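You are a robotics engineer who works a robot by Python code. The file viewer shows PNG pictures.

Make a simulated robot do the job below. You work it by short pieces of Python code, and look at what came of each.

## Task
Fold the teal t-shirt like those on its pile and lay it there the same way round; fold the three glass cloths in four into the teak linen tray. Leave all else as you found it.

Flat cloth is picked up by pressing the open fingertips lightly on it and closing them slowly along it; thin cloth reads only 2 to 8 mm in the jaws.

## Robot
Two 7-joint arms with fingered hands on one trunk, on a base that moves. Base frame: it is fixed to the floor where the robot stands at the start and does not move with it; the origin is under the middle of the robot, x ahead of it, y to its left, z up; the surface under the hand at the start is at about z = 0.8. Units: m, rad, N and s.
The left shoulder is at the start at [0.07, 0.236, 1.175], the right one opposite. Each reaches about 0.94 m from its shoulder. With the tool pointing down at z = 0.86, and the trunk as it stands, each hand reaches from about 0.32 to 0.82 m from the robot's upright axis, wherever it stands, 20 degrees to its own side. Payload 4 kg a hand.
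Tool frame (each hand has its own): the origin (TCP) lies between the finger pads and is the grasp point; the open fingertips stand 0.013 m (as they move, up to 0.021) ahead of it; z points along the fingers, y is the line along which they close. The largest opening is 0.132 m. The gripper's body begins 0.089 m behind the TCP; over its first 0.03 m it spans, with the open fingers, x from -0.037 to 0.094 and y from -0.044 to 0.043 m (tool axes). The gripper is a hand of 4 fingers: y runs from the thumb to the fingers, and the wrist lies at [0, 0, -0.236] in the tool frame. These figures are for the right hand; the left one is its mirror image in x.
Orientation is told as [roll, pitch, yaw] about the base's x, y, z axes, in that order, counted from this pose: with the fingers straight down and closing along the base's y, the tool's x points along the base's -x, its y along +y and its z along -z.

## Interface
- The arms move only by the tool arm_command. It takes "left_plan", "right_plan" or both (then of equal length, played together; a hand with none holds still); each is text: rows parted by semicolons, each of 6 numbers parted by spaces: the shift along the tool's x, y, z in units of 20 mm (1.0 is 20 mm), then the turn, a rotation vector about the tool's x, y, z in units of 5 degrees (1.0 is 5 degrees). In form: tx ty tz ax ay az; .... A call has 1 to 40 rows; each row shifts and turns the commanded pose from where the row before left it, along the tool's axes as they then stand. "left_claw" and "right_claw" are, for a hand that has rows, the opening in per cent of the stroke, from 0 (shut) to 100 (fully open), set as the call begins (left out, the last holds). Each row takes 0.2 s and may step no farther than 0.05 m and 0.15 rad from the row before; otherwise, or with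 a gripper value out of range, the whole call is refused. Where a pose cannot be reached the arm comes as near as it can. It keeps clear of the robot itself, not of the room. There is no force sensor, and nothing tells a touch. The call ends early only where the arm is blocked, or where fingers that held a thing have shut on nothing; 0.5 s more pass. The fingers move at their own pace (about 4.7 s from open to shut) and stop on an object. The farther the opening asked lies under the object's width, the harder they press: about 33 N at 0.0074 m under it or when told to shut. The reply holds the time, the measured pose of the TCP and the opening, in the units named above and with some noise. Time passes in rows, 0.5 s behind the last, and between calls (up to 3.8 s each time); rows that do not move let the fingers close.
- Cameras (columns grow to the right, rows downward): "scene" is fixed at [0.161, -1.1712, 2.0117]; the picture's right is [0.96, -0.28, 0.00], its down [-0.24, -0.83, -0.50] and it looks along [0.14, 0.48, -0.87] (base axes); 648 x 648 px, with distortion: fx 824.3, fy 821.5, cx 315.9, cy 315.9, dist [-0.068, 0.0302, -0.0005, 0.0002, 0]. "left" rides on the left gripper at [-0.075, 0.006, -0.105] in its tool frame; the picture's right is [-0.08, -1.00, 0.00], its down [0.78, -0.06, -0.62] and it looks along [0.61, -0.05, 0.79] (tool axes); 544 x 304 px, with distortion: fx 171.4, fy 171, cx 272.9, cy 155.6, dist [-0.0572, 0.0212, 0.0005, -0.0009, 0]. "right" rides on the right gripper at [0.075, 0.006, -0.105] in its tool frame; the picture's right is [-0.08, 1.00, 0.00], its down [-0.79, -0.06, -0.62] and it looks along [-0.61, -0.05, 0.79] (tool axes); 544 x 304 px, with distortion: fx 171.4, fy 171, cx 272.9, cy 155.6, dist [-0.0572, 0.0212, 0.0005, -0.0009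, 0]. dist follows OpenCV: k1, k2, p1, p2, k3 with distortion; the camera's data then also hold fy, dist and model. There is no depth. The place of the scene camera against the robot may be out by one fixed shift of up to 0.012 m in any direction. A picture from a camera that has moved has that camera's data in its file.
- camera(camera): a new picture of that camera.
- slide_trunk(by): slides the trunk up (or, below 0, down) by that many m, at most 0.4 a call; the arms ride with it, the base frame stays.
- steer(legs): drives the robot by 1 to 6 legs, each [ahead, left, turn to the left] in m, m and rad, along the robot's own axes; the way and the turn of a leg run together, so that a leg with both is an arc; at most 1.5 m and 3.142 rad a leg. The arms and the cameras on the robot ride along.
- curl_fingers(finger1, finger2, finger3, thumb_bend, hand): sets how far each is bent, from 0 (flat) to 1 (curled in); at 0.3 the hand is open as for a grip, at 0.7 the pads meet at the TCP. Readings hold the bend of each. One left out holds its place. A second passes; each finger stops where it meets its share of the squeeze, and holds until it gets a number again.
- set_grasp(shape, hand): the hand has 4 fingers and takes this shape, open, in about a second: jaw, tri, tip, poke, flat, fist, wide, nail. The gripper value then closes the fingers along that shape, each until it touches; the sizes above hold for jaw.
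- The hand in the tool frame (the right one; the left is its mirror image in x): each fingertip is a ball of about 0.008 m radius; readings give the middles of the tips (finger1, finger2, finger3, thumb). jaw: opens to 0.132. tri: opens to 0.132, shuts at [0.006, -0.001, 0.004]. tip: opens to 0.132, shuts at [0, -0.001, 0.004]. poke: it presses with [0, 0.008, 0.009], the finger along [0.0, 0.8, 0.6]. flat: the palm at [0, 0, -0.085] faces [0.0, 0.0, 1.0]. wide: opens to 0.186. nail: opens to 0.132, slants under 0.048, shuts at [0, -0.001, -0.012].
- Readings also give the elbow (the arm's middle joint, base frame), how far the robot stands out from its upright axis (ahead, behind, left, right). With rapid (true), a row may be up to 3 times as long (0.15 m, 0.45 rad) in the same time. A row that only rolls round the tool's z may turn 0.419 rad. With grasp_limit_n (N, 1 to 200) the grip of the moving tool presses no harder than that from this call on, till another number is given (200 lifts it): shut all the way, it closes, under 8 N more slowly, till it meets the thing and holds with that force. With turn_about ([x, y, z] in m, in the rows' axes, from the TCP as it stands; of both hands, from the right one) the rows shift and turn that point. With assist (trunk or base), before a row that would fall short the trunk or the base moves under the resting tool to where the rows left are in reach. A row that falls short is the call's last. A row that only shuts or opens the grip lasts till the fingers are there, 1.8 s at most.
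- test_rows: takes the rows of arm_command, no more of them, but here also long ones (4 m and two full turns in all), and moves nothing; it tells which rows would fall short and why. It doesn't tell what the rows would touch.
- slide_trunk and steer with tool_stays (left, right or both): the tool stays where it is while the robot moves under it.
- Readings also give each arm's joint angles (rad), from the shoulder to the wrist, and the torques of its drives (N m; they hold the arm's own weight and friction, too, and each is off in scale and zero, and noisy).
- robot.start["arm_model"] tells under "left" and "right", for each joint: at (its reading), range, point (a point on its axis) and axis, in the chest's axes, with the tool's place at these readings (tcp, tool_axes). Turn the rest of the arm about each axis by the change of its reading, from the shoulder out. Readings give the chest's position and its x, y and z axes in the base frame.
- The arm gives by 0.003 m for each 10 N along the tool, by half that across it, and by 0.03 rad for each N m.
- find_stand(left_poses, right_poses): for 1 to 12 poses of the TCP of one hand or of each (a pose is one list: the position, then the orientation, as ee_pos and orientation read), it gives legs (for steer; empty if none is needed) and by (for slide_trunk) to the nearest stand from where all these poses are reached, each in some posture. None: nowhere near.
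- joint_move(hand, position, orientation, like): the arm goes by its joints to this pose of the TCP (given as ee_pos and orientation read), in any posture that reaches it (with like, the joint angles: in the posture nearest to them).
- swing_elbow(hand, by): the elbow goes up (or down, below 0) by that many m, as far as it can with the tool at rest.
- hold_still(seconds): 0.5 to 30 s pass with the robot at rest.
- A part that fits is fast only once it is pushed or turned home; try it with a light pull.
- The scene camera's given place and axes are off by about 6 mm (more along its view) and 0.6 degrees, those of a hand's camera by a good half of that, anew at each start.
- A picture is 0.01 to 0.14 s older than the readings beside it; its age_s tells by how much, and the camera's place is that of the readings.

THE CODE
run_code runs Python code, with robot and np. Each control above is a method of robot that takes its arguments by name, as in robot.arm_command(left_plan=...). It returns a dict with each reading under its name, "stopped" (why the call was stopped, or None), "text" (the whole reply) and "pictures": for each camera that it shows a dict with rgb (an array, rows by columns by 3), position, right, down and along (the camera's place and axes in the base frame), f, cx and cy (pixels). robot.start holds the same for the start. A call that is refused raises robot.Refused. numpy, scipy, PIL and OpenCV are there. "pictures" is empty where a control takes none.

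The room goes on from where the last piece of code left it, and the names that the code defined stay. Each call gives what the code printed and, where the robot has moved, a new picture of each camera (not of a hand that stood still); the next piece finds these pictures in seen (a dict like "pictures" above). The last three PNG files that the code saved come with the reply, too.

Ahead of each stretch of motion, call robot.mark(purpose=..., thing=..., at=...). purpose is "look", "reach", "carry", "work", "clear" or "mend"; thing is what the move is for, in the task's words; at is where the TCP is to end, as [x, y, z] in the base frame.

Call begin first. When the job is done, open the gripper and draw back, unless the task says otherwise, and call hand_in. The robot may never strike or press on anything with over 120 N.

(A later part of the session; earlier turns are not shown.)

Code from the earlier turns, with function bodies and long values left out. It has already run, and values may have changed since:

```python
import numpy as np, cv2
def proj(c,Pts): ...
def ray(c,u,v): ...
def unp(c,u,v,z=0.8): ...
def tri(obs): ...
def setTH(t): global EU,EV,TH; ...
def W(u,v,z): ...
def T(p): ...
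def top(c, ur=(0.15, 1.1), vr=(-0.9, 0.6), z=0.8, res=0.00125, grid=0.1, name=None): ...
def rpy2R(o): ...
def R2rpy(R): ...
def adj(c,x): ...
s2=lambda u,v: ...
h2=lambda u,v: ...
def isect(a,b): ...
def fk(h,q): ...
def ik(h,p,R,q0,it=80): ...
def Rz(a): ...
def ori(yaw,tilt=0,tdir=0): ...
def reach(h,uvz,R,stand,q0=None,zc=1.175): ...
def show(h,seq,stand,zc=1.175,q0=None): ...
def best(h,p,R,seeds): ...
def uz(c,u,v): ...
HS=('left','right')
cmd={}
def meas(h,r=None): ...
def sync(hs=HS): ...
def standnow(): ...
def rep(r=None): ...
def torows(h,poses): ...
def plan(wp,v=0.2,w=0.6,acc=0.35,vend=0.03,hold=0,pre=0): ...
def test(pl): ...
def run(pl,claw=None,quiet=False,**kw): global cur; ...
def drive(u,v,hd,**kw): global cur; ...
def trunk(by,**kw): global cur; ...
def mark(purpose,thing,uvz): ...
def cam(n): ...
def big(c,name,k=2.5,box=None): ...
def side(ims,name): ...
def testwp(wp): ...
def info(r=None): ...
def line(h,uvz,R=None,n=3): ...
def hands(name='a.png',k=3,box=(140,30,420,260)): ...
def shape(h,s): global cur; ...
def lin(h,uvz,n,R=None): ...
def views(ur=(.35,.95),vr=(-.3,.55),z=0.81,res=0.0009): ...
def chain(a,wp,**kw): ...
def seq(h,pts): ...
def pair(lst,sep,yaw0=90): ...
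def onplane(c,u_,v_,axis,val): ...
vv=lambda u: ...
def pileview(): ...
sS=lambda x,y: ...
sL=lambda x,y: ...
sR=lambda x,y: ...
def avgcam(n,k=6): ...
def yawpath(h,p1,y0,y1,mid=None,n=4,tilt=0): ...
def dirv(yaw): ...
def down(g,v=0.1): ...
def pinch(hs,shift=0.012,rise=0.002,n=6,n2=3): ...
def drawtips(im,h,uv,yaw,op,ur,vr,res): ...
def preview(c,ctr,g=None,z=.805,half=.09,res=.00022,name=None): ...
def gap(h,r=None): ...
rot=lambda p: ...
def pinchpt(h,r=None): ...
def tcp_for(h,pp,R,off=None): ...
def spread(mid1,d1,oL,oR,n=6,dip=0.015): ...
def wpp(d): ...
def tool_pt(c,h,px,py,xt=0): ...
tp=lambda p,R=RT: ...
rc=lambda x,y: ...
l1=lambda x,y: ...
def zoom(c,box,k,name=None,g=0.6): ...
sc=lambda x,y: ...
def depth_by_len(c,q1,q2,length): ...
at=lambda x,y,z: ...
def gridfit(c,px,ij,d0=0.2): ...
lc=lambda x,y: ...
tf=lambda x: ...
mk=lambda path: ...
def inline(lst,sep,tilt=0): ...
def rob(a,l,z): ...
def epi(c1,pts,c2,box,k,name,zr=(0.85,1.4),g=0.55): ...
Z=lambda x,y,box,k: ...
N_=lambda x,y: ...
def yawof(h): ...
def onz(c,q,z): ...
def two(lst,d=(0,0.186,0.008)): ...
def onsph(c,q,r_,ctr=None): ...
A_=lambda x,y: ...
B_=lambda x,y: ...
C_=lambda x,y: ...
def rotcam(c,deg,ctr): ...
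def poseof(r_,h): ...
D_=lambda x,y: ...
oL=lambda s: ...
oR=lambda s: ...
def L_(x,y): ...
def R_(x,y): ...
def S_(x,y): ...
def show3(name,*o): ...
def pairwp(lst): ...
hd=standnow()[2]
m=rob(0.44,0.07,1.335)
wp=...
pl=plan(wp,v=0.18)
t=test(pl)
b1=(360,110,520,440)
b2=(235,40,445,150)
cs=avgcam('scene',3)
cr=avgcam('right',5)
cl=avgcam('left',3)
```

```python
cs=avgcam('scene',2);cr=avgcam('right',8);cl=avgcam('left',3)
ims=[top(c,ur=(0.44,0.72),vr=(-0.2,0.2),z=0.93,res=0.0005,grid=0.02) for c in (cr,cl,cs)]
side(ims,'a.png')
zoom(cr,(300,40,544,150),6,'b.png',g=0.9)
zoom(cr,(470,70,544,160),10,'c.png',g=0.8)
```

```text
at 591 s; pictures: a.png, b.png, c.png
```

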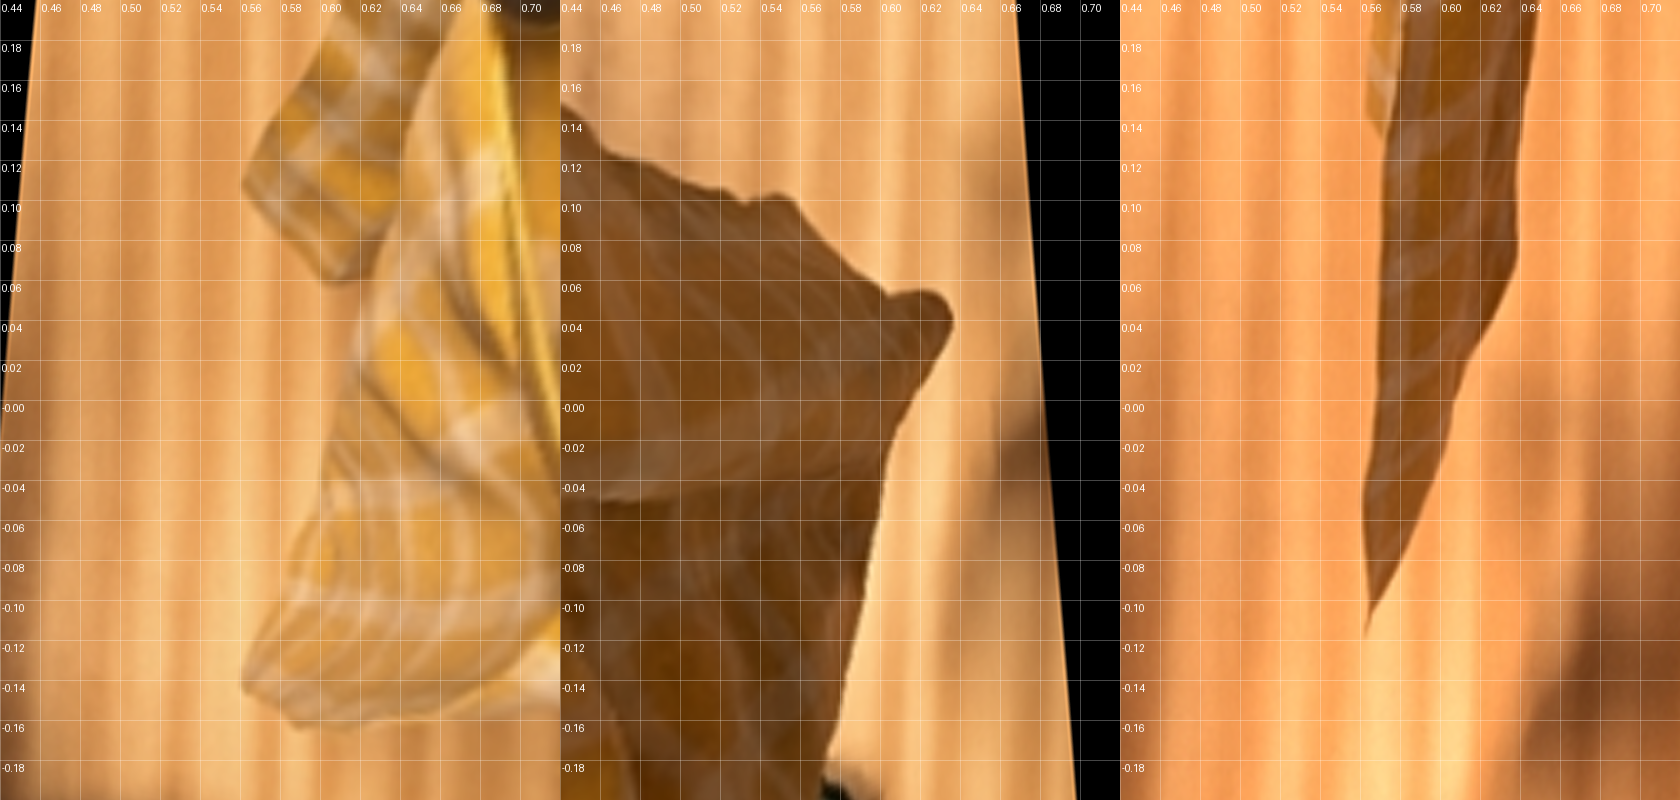

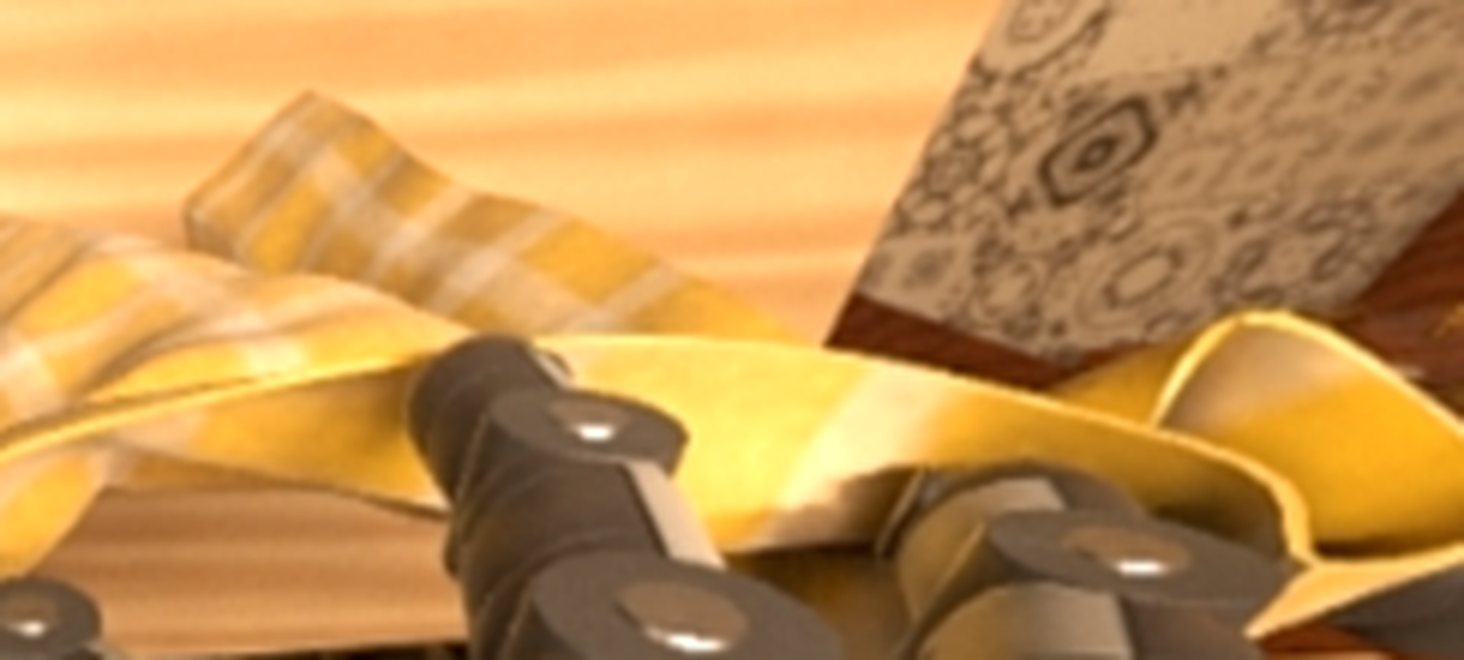

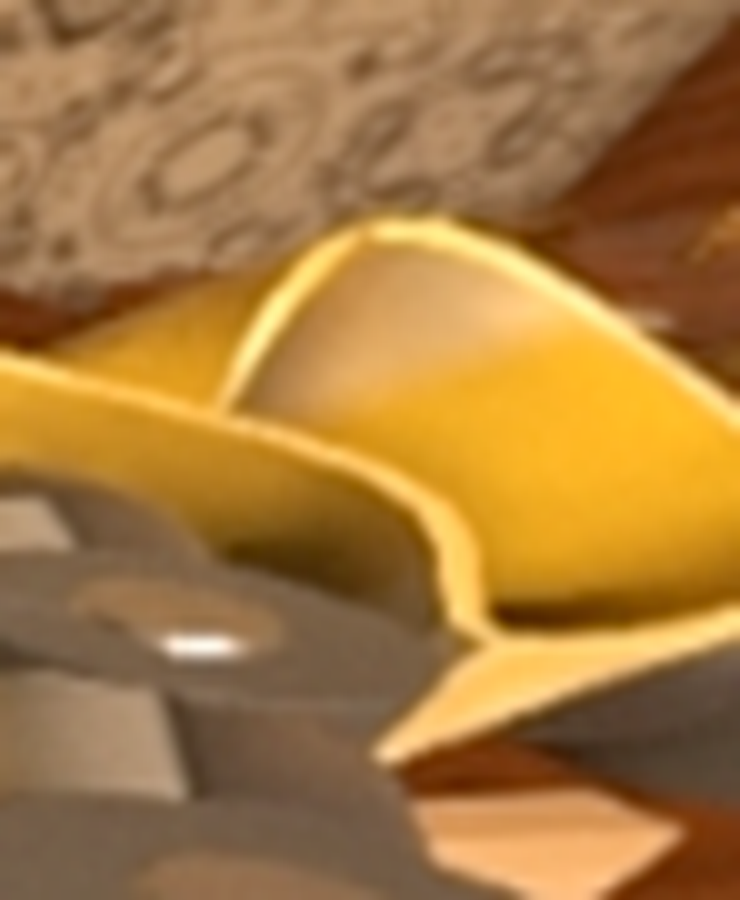

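```python
SEP=0.154;VM=-0.03
wp=pairwp([(0.495,VM+0.003,1.285,0,SEP,0),(0.472,VM,1.24,0,SEP,0),(0.475,VM,1.205,0,SEP,0),(0.493,VM,1.176,0,SEP,0),(0.542,VM,1.149,0,SEP,0),(0.58,VM,1.118,0,SEP,0)])
pl=plan(wp,v=0.11);t=test(pl)
mark('work','yellow glass cloth',(0.58,VM,1.118))
if 'short' not in t['text']: r=run(pl)
else: print(t['text'])
print(gap('left'),gap('right'))
cs=avgcam('scene',3);cr=avgcam('right',5);cl=avgcam('left',3)
side([top(c,ur=(0.42,0.72),vr=(-0.22,0.2),z=0.806,res=0.0005,grid=0.02) for c in (cr,cl,cs)],'a.png')
```

```text
16 rows: every row is in reach
left fingertips at the last pose, as now bent (base frame): [[0.616, -0.038, 1.117], [0.574, -0.102, 1.118], [0.571, -0.026, 1.117], [0.57, -0.118, 1.118]]
right fingertips at the last pose, as now bent (base frame): [[0.53, -0.177, 1.117], [0.534, -0.25, 1.117], [0.575, -0.188, 1.116], [0.529, -0.267, 1.118]]
t 595.0 stopped None stand [ 0.12  -0.096 -0.578] chest z 1.3824
  left [0.5803 0.0477 1.1207] err mm [ 0.3 -1.6 -0.6] deg 0.4 w 0.0065 q [ 2.2   0.5  -2.2   2.09 -1.05  0.33 -1.64]
  right [ 0.5802 -0.1069  1.1204] err mm [-0.  -1.2  0. ] deg 0.3 w 0.0065 q [ 2.15  0.16 -2.09  1.9  -0.99  0.41  1.71]
0.01661114083980989 0.01645904006921424
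at 596 s; pictures: scene, right, left, a.png
```

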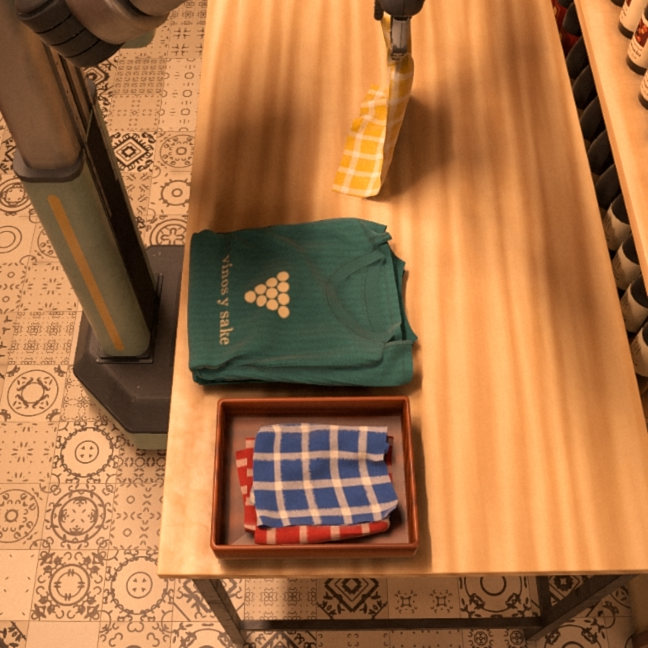

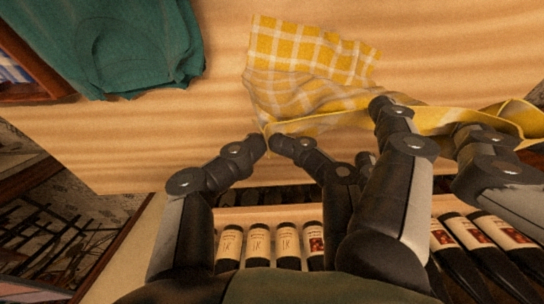

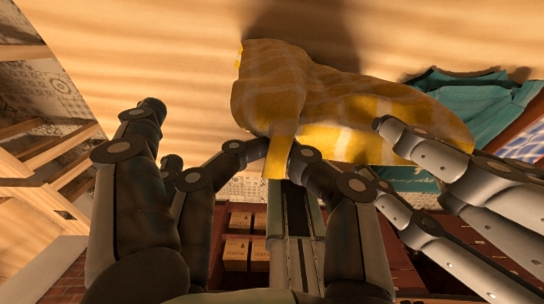

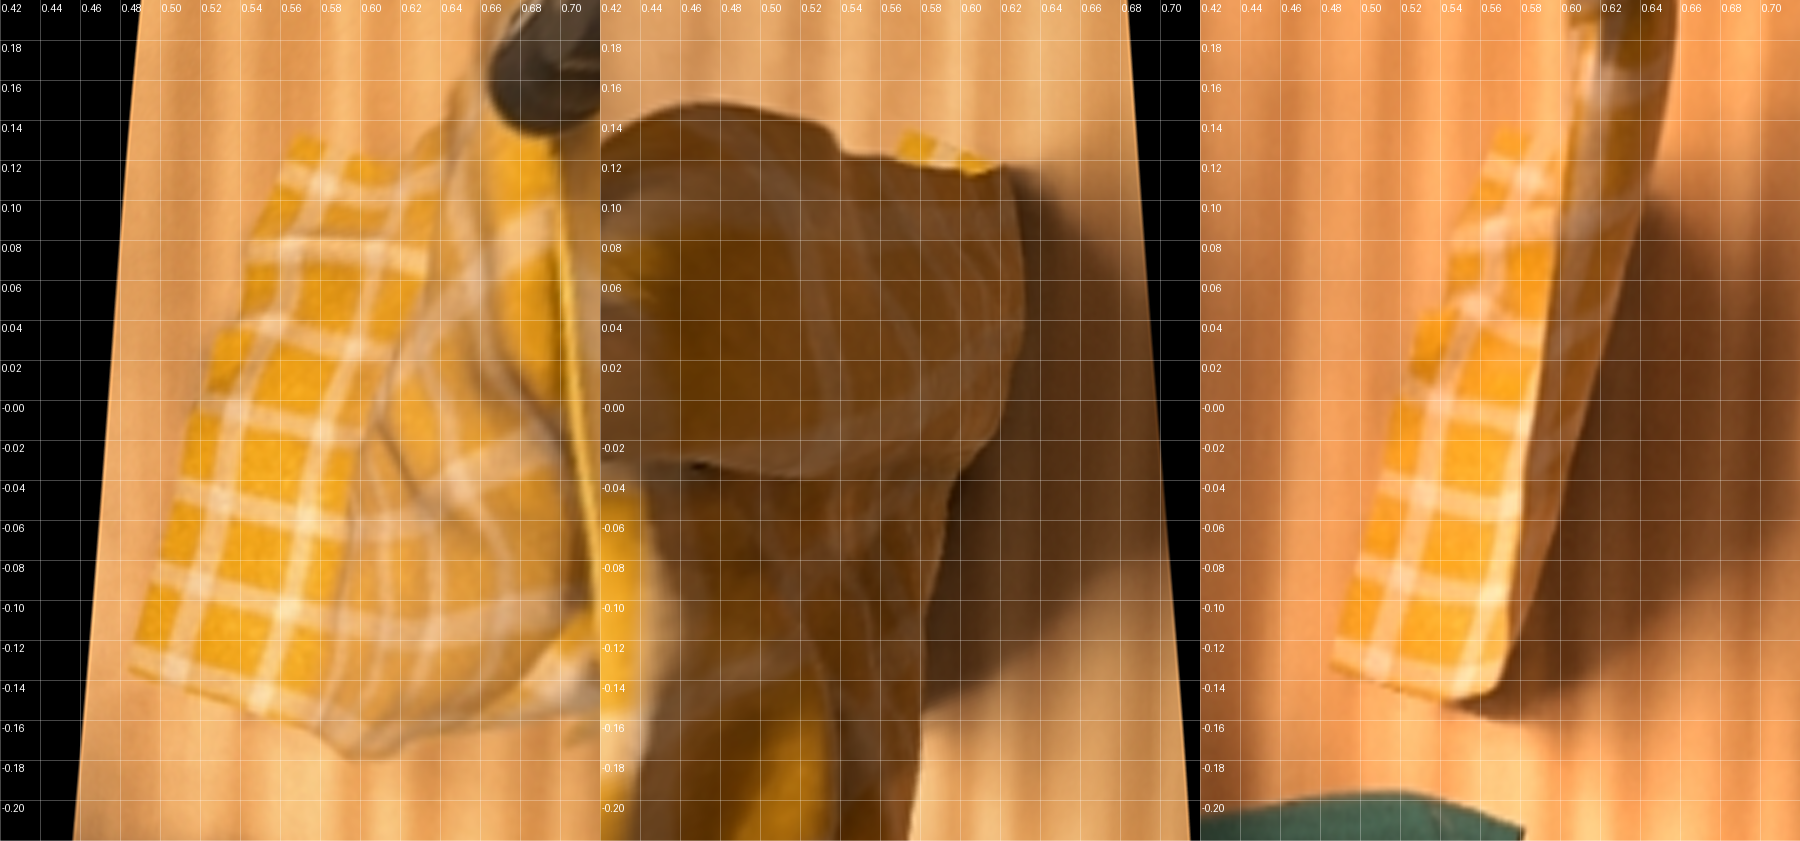

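```python
AZ=-15.0;e1=np.array([np.cos(np.radians(AZ)),np.sin(np.radians(AZ))]);e2=np.array([-e1[1],e1[0]]);O=np.array([0.512,-0.0145])
def sp(s,z,yw=AZ,sep=None,dz=0,l=0):
    p=O+e1*s+e2*l;return (p[0],p[1],z,yw,sep or SEP,dz)
wp=pairwp([sp(0.135,1.06,-10),sp(0.20,1.0,-14),sp(0.245,0.96)])
pl=plan(wp,v=0.11,vend=0.03)
pl=chain(pl,pairwp([sp(0.20,0.952),sp(0.145,0.94),sp(0.10,0.912),sp(0.075,0.878)]),v=0.1,vend=0.03)
t=test(pl)
mark('work','yellow glass cloth',sp(0.075,0.878)[:3])
if 'short' not in t['text']: r=run(pl)
else: print(t['text'])
print(gap('left'),gap('right'))
cs=avgcam('scene',3);cr=avgcam('right',5);cl=avgcam('left',3)
side([top(c,ur=(0.45,0.82),vr=(-0.25,0.18),z=0.806,res=0.0006,grid=0.02) for c in (cr,cl,cs)],'a.png')
```

```text
24 rows: every row is in reach
left fingertips at the last pose, as now bent (base frame): [[0.655, -0.064, 0.877], [0.598, -0.115, 0.878], [0.615, -0.041, 0.877], [0.59, -0.13, 0.878]]
right fingertips at the last pose, as now bent (base frame): [[0.536, -0.176, 0.877], [0.521, -0.248, 0.877], [0.576, -0.198, 0.876], [0.512, -0.262, 0.878]]
t 602.4 stopped None stand [ 0.12  -0.096 -0.578] chest z 1.3826
  left [0.606  0.0423 0.8809] err mm [ 1.  -0.4 -0.3] deg 0.2 w 0.0065 q [ 1.54  0.42 -2.16  1.69 -0.97 -0.09 -2.15]
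  right [ 0.5652 -0.1074  0.8799] err mm [ 0.1 -0.3 -0.4] deg 0.4 w 0.0065 q [ 1.54  0.1  -2.17  1.65 -0.96 -0.07  1.78]
0.01661114083980989 0.01645904006921424
at 603 s; pictures: scene, right, left, a.png
```

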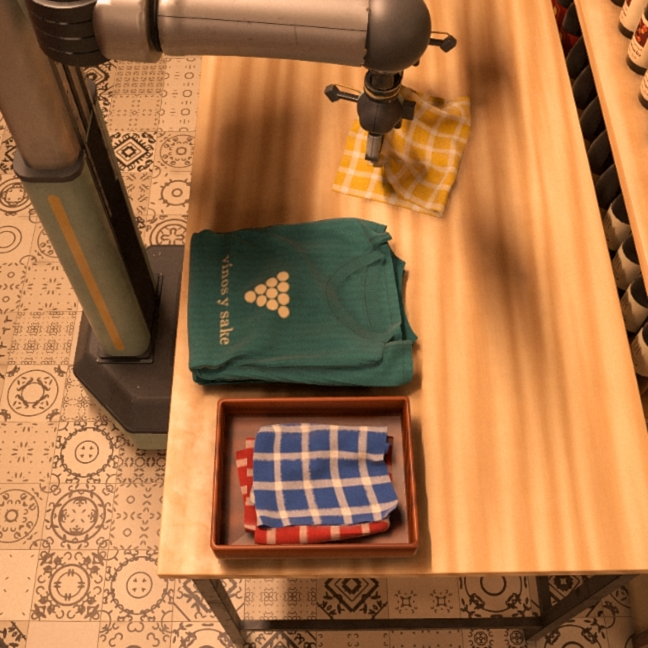

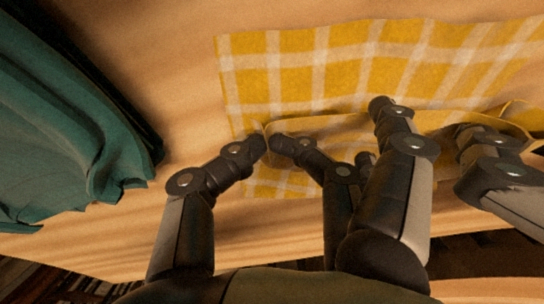

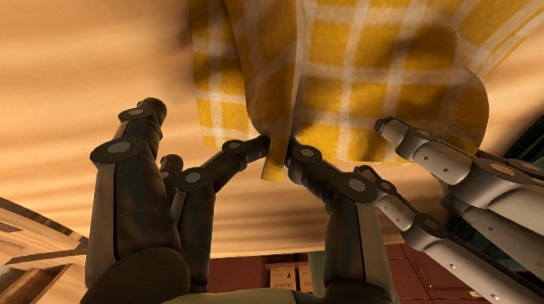

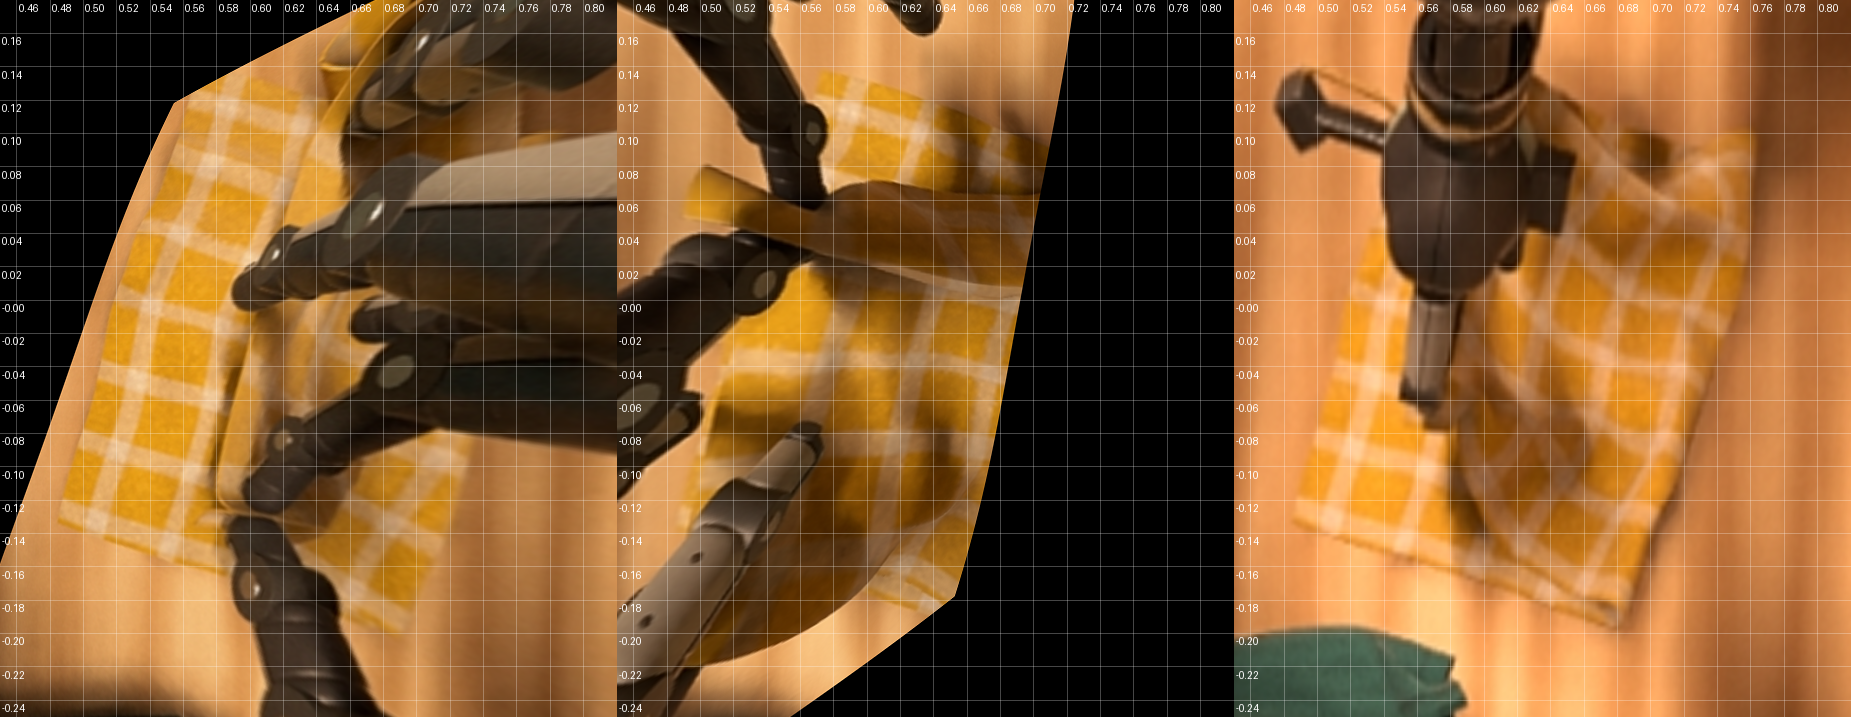

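```python
cr=avgcam('right',8);cl=avgcam('left',5)
br=(200,0,544,200);bl=(180,0,500,200)
zoom(cr,br,5,'a.png',g=0.9);zoom(cl,bl,5,'b.png',g=0.6)
def sl(p): d=np.array(p[:2])-O;return np.array([d@e1,d@e2]).round(4)
for h in HS: p=T(cmd[h][0]+cmd[h][1]@pinchpt(h));print(h,p.round(4),sl(p))
```

```text
left [0.6044 0.0405 0.878 ] [0.075 0.077]
right [ 0.5645 -0.1083  0.878 ] [ 0.075 -0.077]
at 603 s; pictures: a.png, b.png
```

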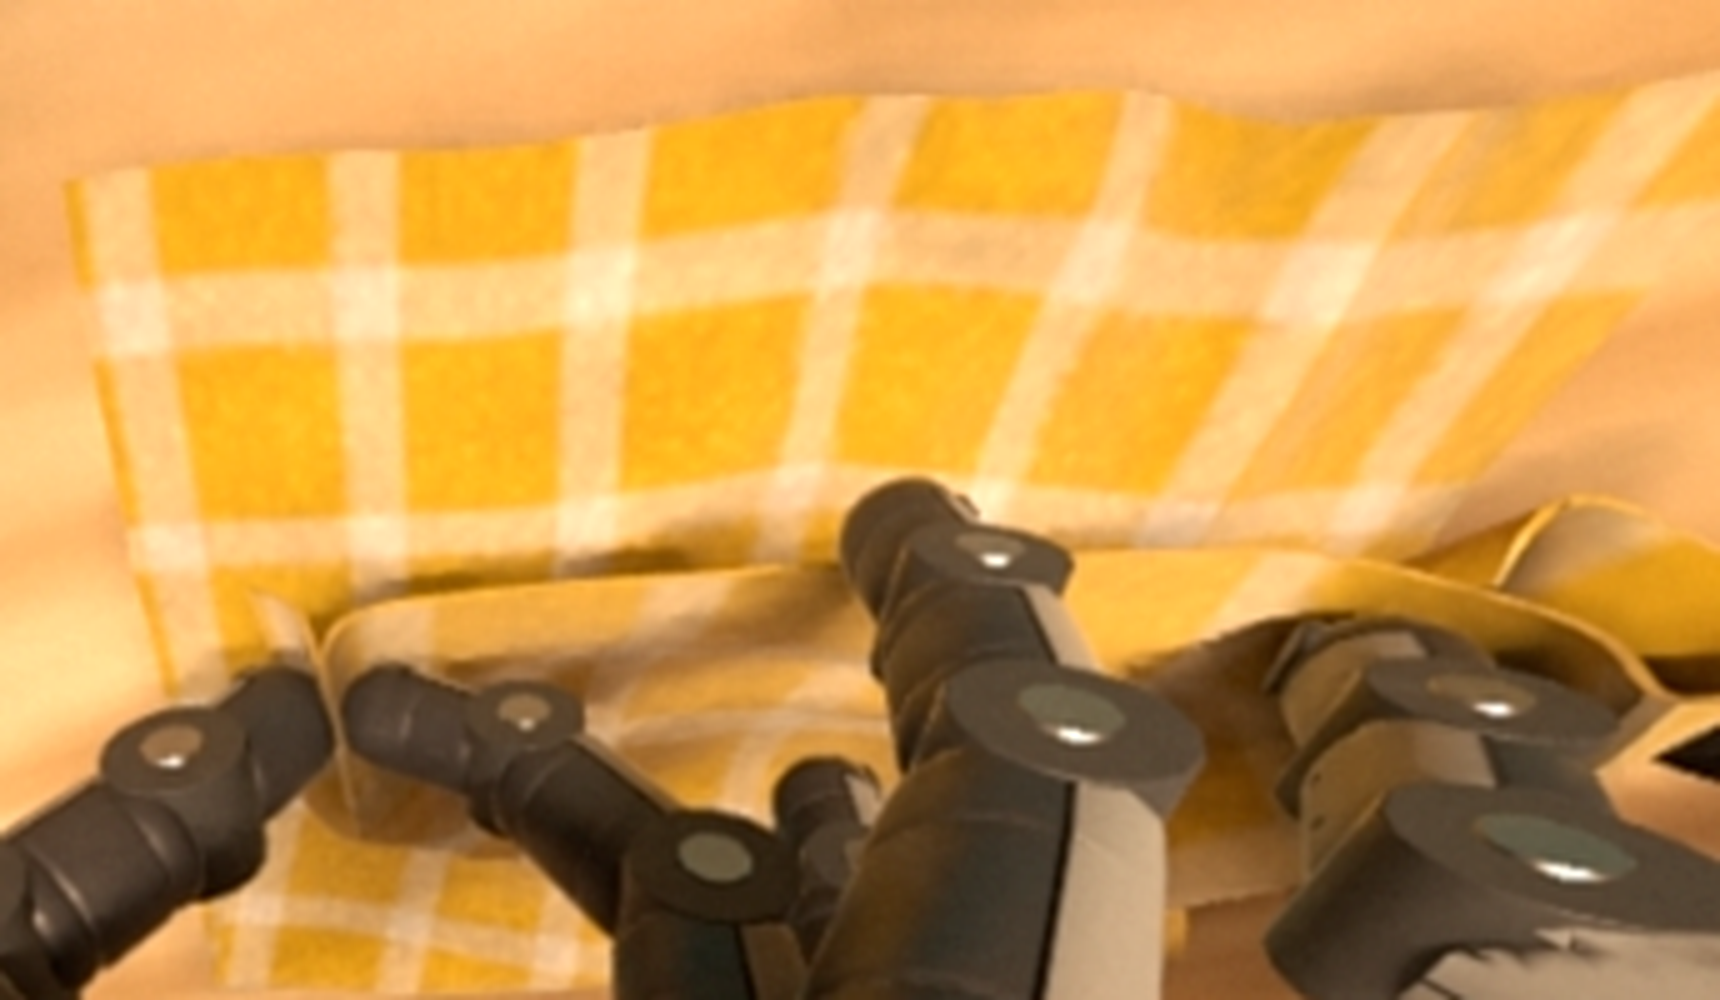

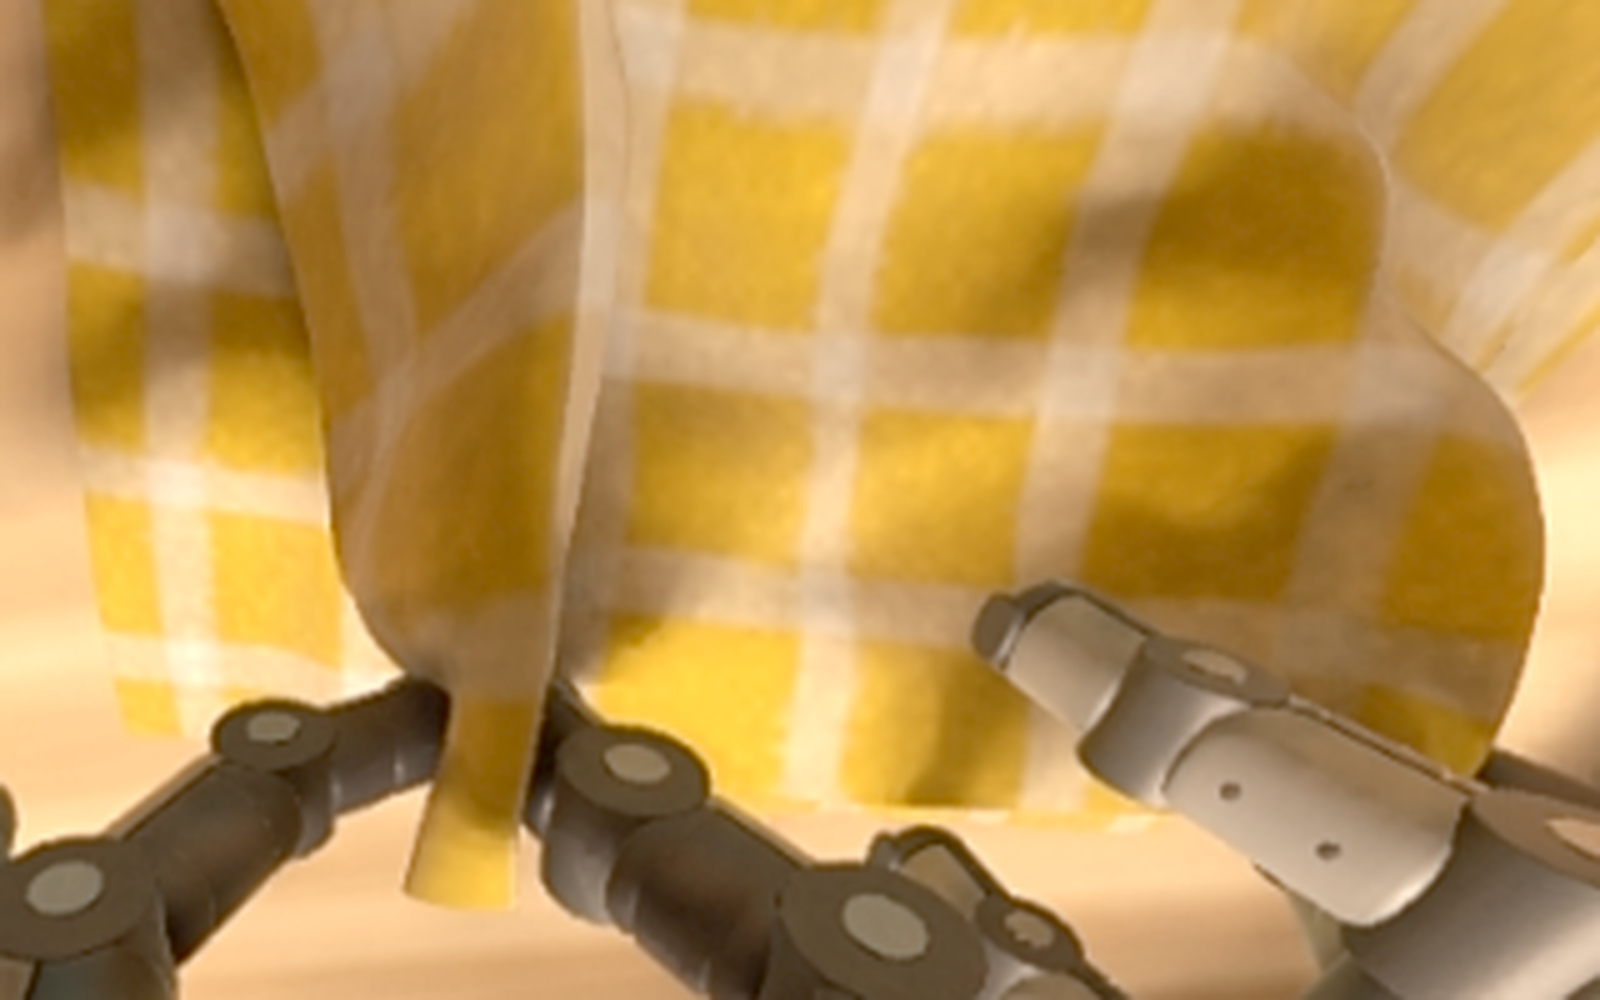

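```python
def L_(x,y): return (cl,*Z(x,y,bl,5))
def R_(x,y): return (cr,*Z(x,y,br,5))
def s3(name,*o):
    p,res=tri(list(o));p=T(p);print(name,p.round(4),sl(p),(np.array(res)*1000).round(1));return p
s3('top #3',L_(810,800),R_(1295,553));s3('top #4',L_(1055,808),R_(1000,553))
for nm,q in [('corner',(65,182)),('#6',(365,152)),('#5',(617,132)),('#4',(900,95)),('#3',(1150,92)),('#2',(1435,115)),('#1',(1680,80))]:
    o=R_(*q);p=onz(o[0],o[1:],0.808);print(nm,p.round(4),sl(p))
o=L_(125,733);p=onz(o[0],o[1:],0.806);print('FL',p.round(4),sl(p))
for nm,q in [('top #5',(715,575)),('top #6',(400,600)),('top corner',(248,590))]:
    o=R_(*q);p=onz(o[0],o[1:],0.868);print(nm,p.round(4),sl(p))
```

```text
top #3 [0.5786 0.0014 0.8863] [0.0602 0.0325] [13.2 13.2]
top #4 [ 0.5701 -0.034   0.8867] [ 0.0612 -0.0038] [15.7 15.7]
corner [ 0.4844 -0.1325  0.808 ] [ 0.0039 -0.1211]
#6 [ 0.498  -0.0824  0.808 ] [ 0.004  -0.0692]
#5 [ 0.5093 -0.0414  0.808 ] [ 0.0043 -0.0267]
#4 [0.5195 0.0041 0.808 ] [0.0024 0.0199]
#3 [0.533  0.0433 0.808 ] [0.0053 0.0613]
#2 [0.5532 0.0871 0.808 ] [0.0135 0.1088]
#1 [0.5626 0.1177 0.808 ] [0.0147 0.1408]
FL [0.573  0.1385 0.806 ] [0.0193 0.1636]
top #5 [ 0.5627 -0.0508  0.868 ] [ 0.0583 -0.022 ]
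top #6 [ 0.5511 -0.0961  0.868 ] [ 0.0588 -0.0687]
top corner [ 0.5419 -0.1167  0.868 ] [ 0.0554 -0.091 ]
at 603 s; pictures: none, as the robot has not moved
```

```python
s3('top #4',L_(810,800),R_(1000,553));s3('top #5',L_(1055,808),R_(715,575))
s3('top #4 b',L_(810,800),R_(960,555))
# top-layer stripe crossings seen by the left camera on the plane of the sloping layer
for nm,q in [('#4 x1',(825,598)),('#4 x2',(840,365)),('#4 x3',(905,65)),('#5 x1',(1045,610)),('#5 x2',(1075,380)),('#5 x3',(1165,75))]:
    o=L_(*q);print(nm,[ (z,sl(onz(o[0],o[1:],z))) for z in (0.83,0.85,0.87)])
```

```text
top #4 [ 0.573  -0.0122  0.8691] [0.0583 0.018 ] [1.7 1.7]
top #5 [ 0.5633 -0.0544  0.8705] [ 0.0599 -0.0252] [3.5 3.5]
top #4 b [ 0.5721 -0.0146  0.8667] [0.0581 0.0154] [0.3 0.3]
#4 x1 [(0.83, array([0.0808, 0.0079])), (0.85, array([0.0898, 0.0178])), (0.87, array([0.0988, 0.0278]))]
#4 x2 [(0.83, array([0.1236, 0.0194])), (0.85, array([0.1271, 0.0278])), (0.87, array([0.1306, 0.0363]))]
#4 x3 [(0.83, array([0.1637, 0.0232])), (0.85, array([0.1621, 0.0312])), (0.87, array([0.1604, 0.0392]))]
#5 x1 [(0.83, array([ 0.0822, -0.0387])), (0.85, array([ 0.091 , -0.0228])), (0.87, array([ 0.0998, -0.0069]))]
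#5 x2 [(0.83, array([ 0.1252, -0.0227])), (0.85, array([ 0.1285, -0.0088])), (0.87, array([0.1318, 0.0051]))]
#5 x3 [(0.83, array([ 0.1657, -0.0147])), (0.85, array([ 0.1638, -0.0019])), (0.87, array([0.1619, 0.011 ]))]
at 603 s; pictures: none, as the robot has not moved
```

```python
wp=pairwp([sp(0.056,0.853,-16.5,l=0.001),sp(0.0445,0.827,-17.5,l=0.002,dz=-0.001)])
pl=plan(wp,v=0.07,vend=0.02);t=test(pl)
mark('work','yellow glass cloth',sp(0.0445,0.827)[:3])
if 'short' not in t['text']: r=run(pl)
else: print(t['text'])
cr=avgcam('right',6);cl=avgcam('left',4);cs=avgcam('scene',3)
side([top(c,ur=(0.45,0.82),vr=(-0.25,0.18),z=0.812,res=0.0006,grid=0.02) for c in (cr,cl,cs)],'a.png')
zoom(cr,(180,30,544,230),4.5,'b.png',g=0.9)
```

```text
6 rows: every row is in reach
left fingertips at the last pose, as now bent (base frame): [[0.635, -0.052, 0.825], [0.576, -0.1, 0.826], [0.596, -0.027, 0.825], [0.567, -0.114, 0.826]]
right fingertips at the last pose, as now bent (base frame): [[0.512, -0.158, 0.826], [0.493, -0.229, 0.826], [0.551, -0.182, 0.825], [0.484, -0.243, 0.827]]
t 604.7 stopped None stand [ 0.12  -0.096 -0.578] chest z 1.3823
  left [0.58   0.0515 0.8291] err mm [ 0.6 -0.1 -0.7] deg 0.1 w 0.0065 q [ 1.42  0.45 -2.15  1.66 -0.93 -0.2  -2.25]
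  right [ 0.5333 -0.0966  0.8298] err mm [ 0.3 -0.2 -0. ] deg 0.3 w 0.0065 q [ 1.41  0.06 -2.18  1.6  -0.96 -0.17  1.82]
at 605 s; pictures: scene, right, left, a.png, b.png
```

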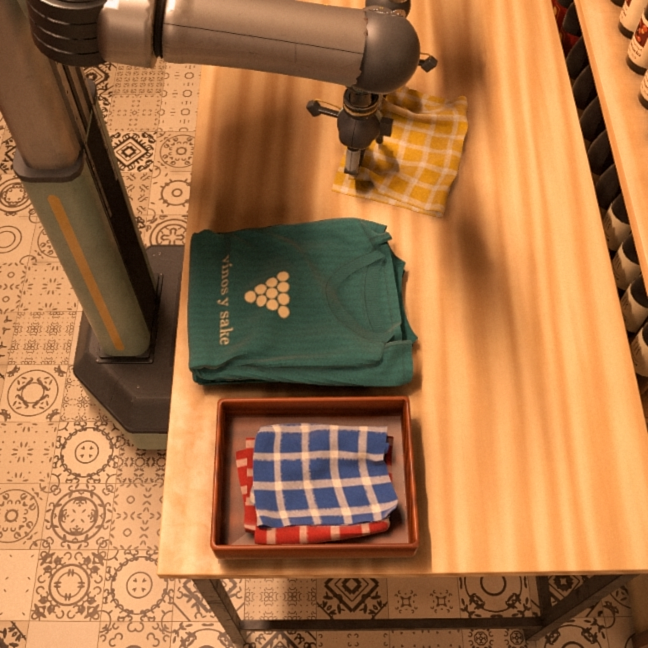

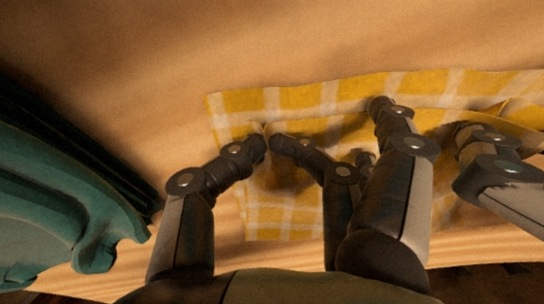

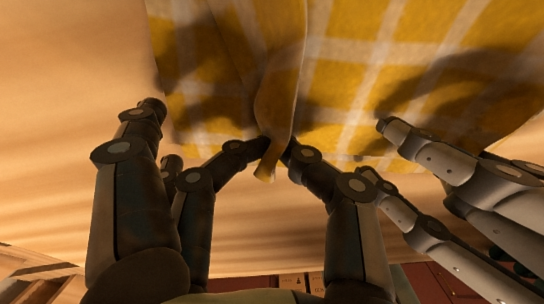

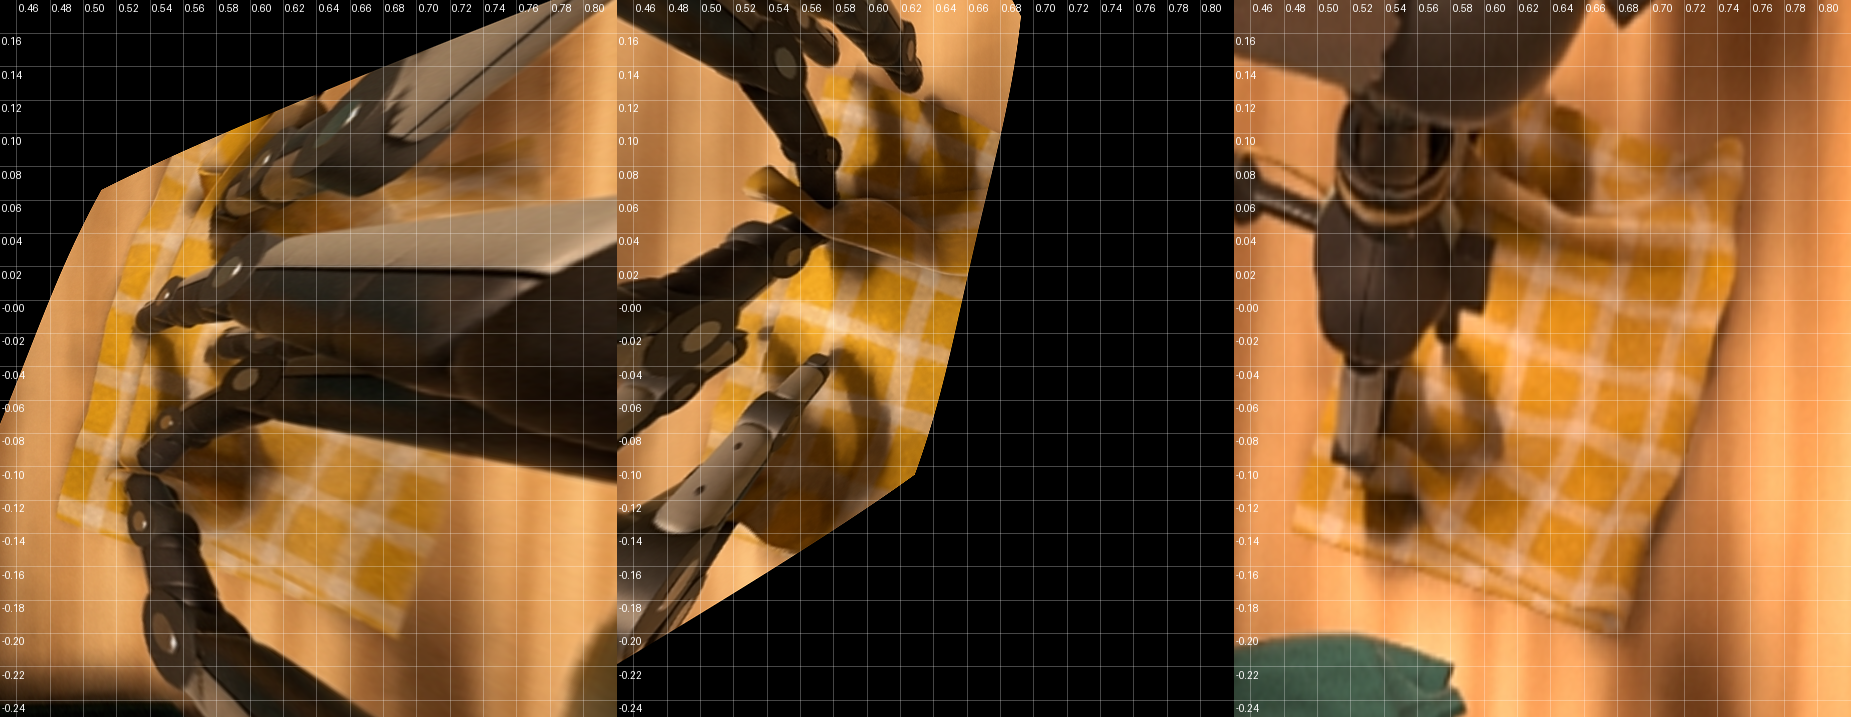

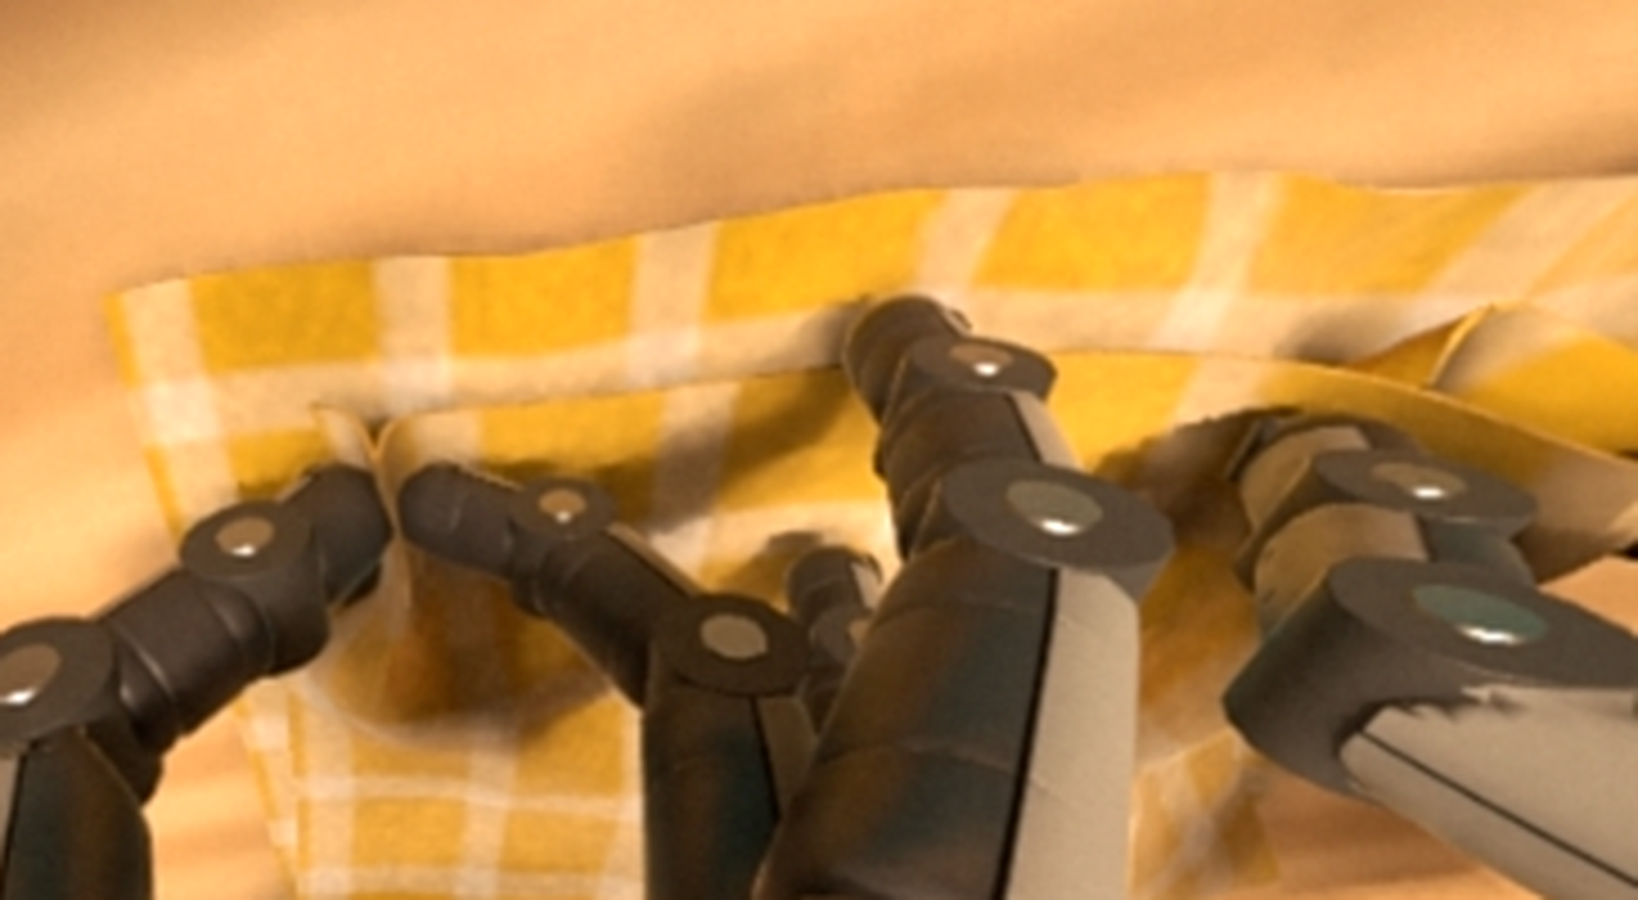

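```python
pL=T(cmd['left'][0]);pR=T(cmd['right'][0]);E2=np.r_[e2,0]
mark('clear','yellow glass cloth',pR-E2*0.01)
pl={'left':seq('left',[(tuple(pL+E2*0.028),9),(tuple(pL+E2*0.028),2)]),'right':seq('right',[(tuple(pR-E2*0.010),8),(tuple(pR-E2*0.010),3)])}
t=test(pl)
if 'short' not in t['text']: r=run(pl,claw={'left':0.066,'right':0.046})
else: print(t['text'])
cr=avgcam('right',6);cl=avgcam('left',4);cs=avgcam('scene',3)
side([top(c,ur=(0.45,0.82),vr=(-0.25,0.18),z=0.812,res=0.0006,grid=0.02) for c in (cr,cl,cs)],'a.png')
zoom(cl,(100,0,444,220),4.5,'b.png',g=0.6)
```

```text
11 rows: every row is in reach
left fingertips at the last pose, as now bent (base frame): [[0.649, -0.028, 0.825], [0.591, -0.076, 0.826], [0.61, -0.003, 0.825], [0.581, -0.09, 0.826]]
right fingertips at the last pose, as now bent (base frame): [[0.507, -0.166, 0.826], [0.488, -0.237, 0.826], [0.546, -0.19, 0.825], [0.479, -0.252, 0.827]]
t 607.1 stopped None stand [ 0.12  -0.096 -0.578] chest z 1.3823
  left [0.5875 0.0781 0.8289] err mm [ 0.9 -0.5 -0.9] deg 0.1 w 0.0658 q [ 1.43  0.5  -2.17  1.66 -0.91 -0.18 -2.31]
  right [ 0.5319 -0.1058  0.8297] err mm [ 1.5  0.2 -0.1] deg 0.3 w 0.0467 q [ 1.41  0.09 -2.18  1.62 -0.95 -0.18  1.82]
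at 607 s; pictures: scene, right, left, a.png, b.png
```

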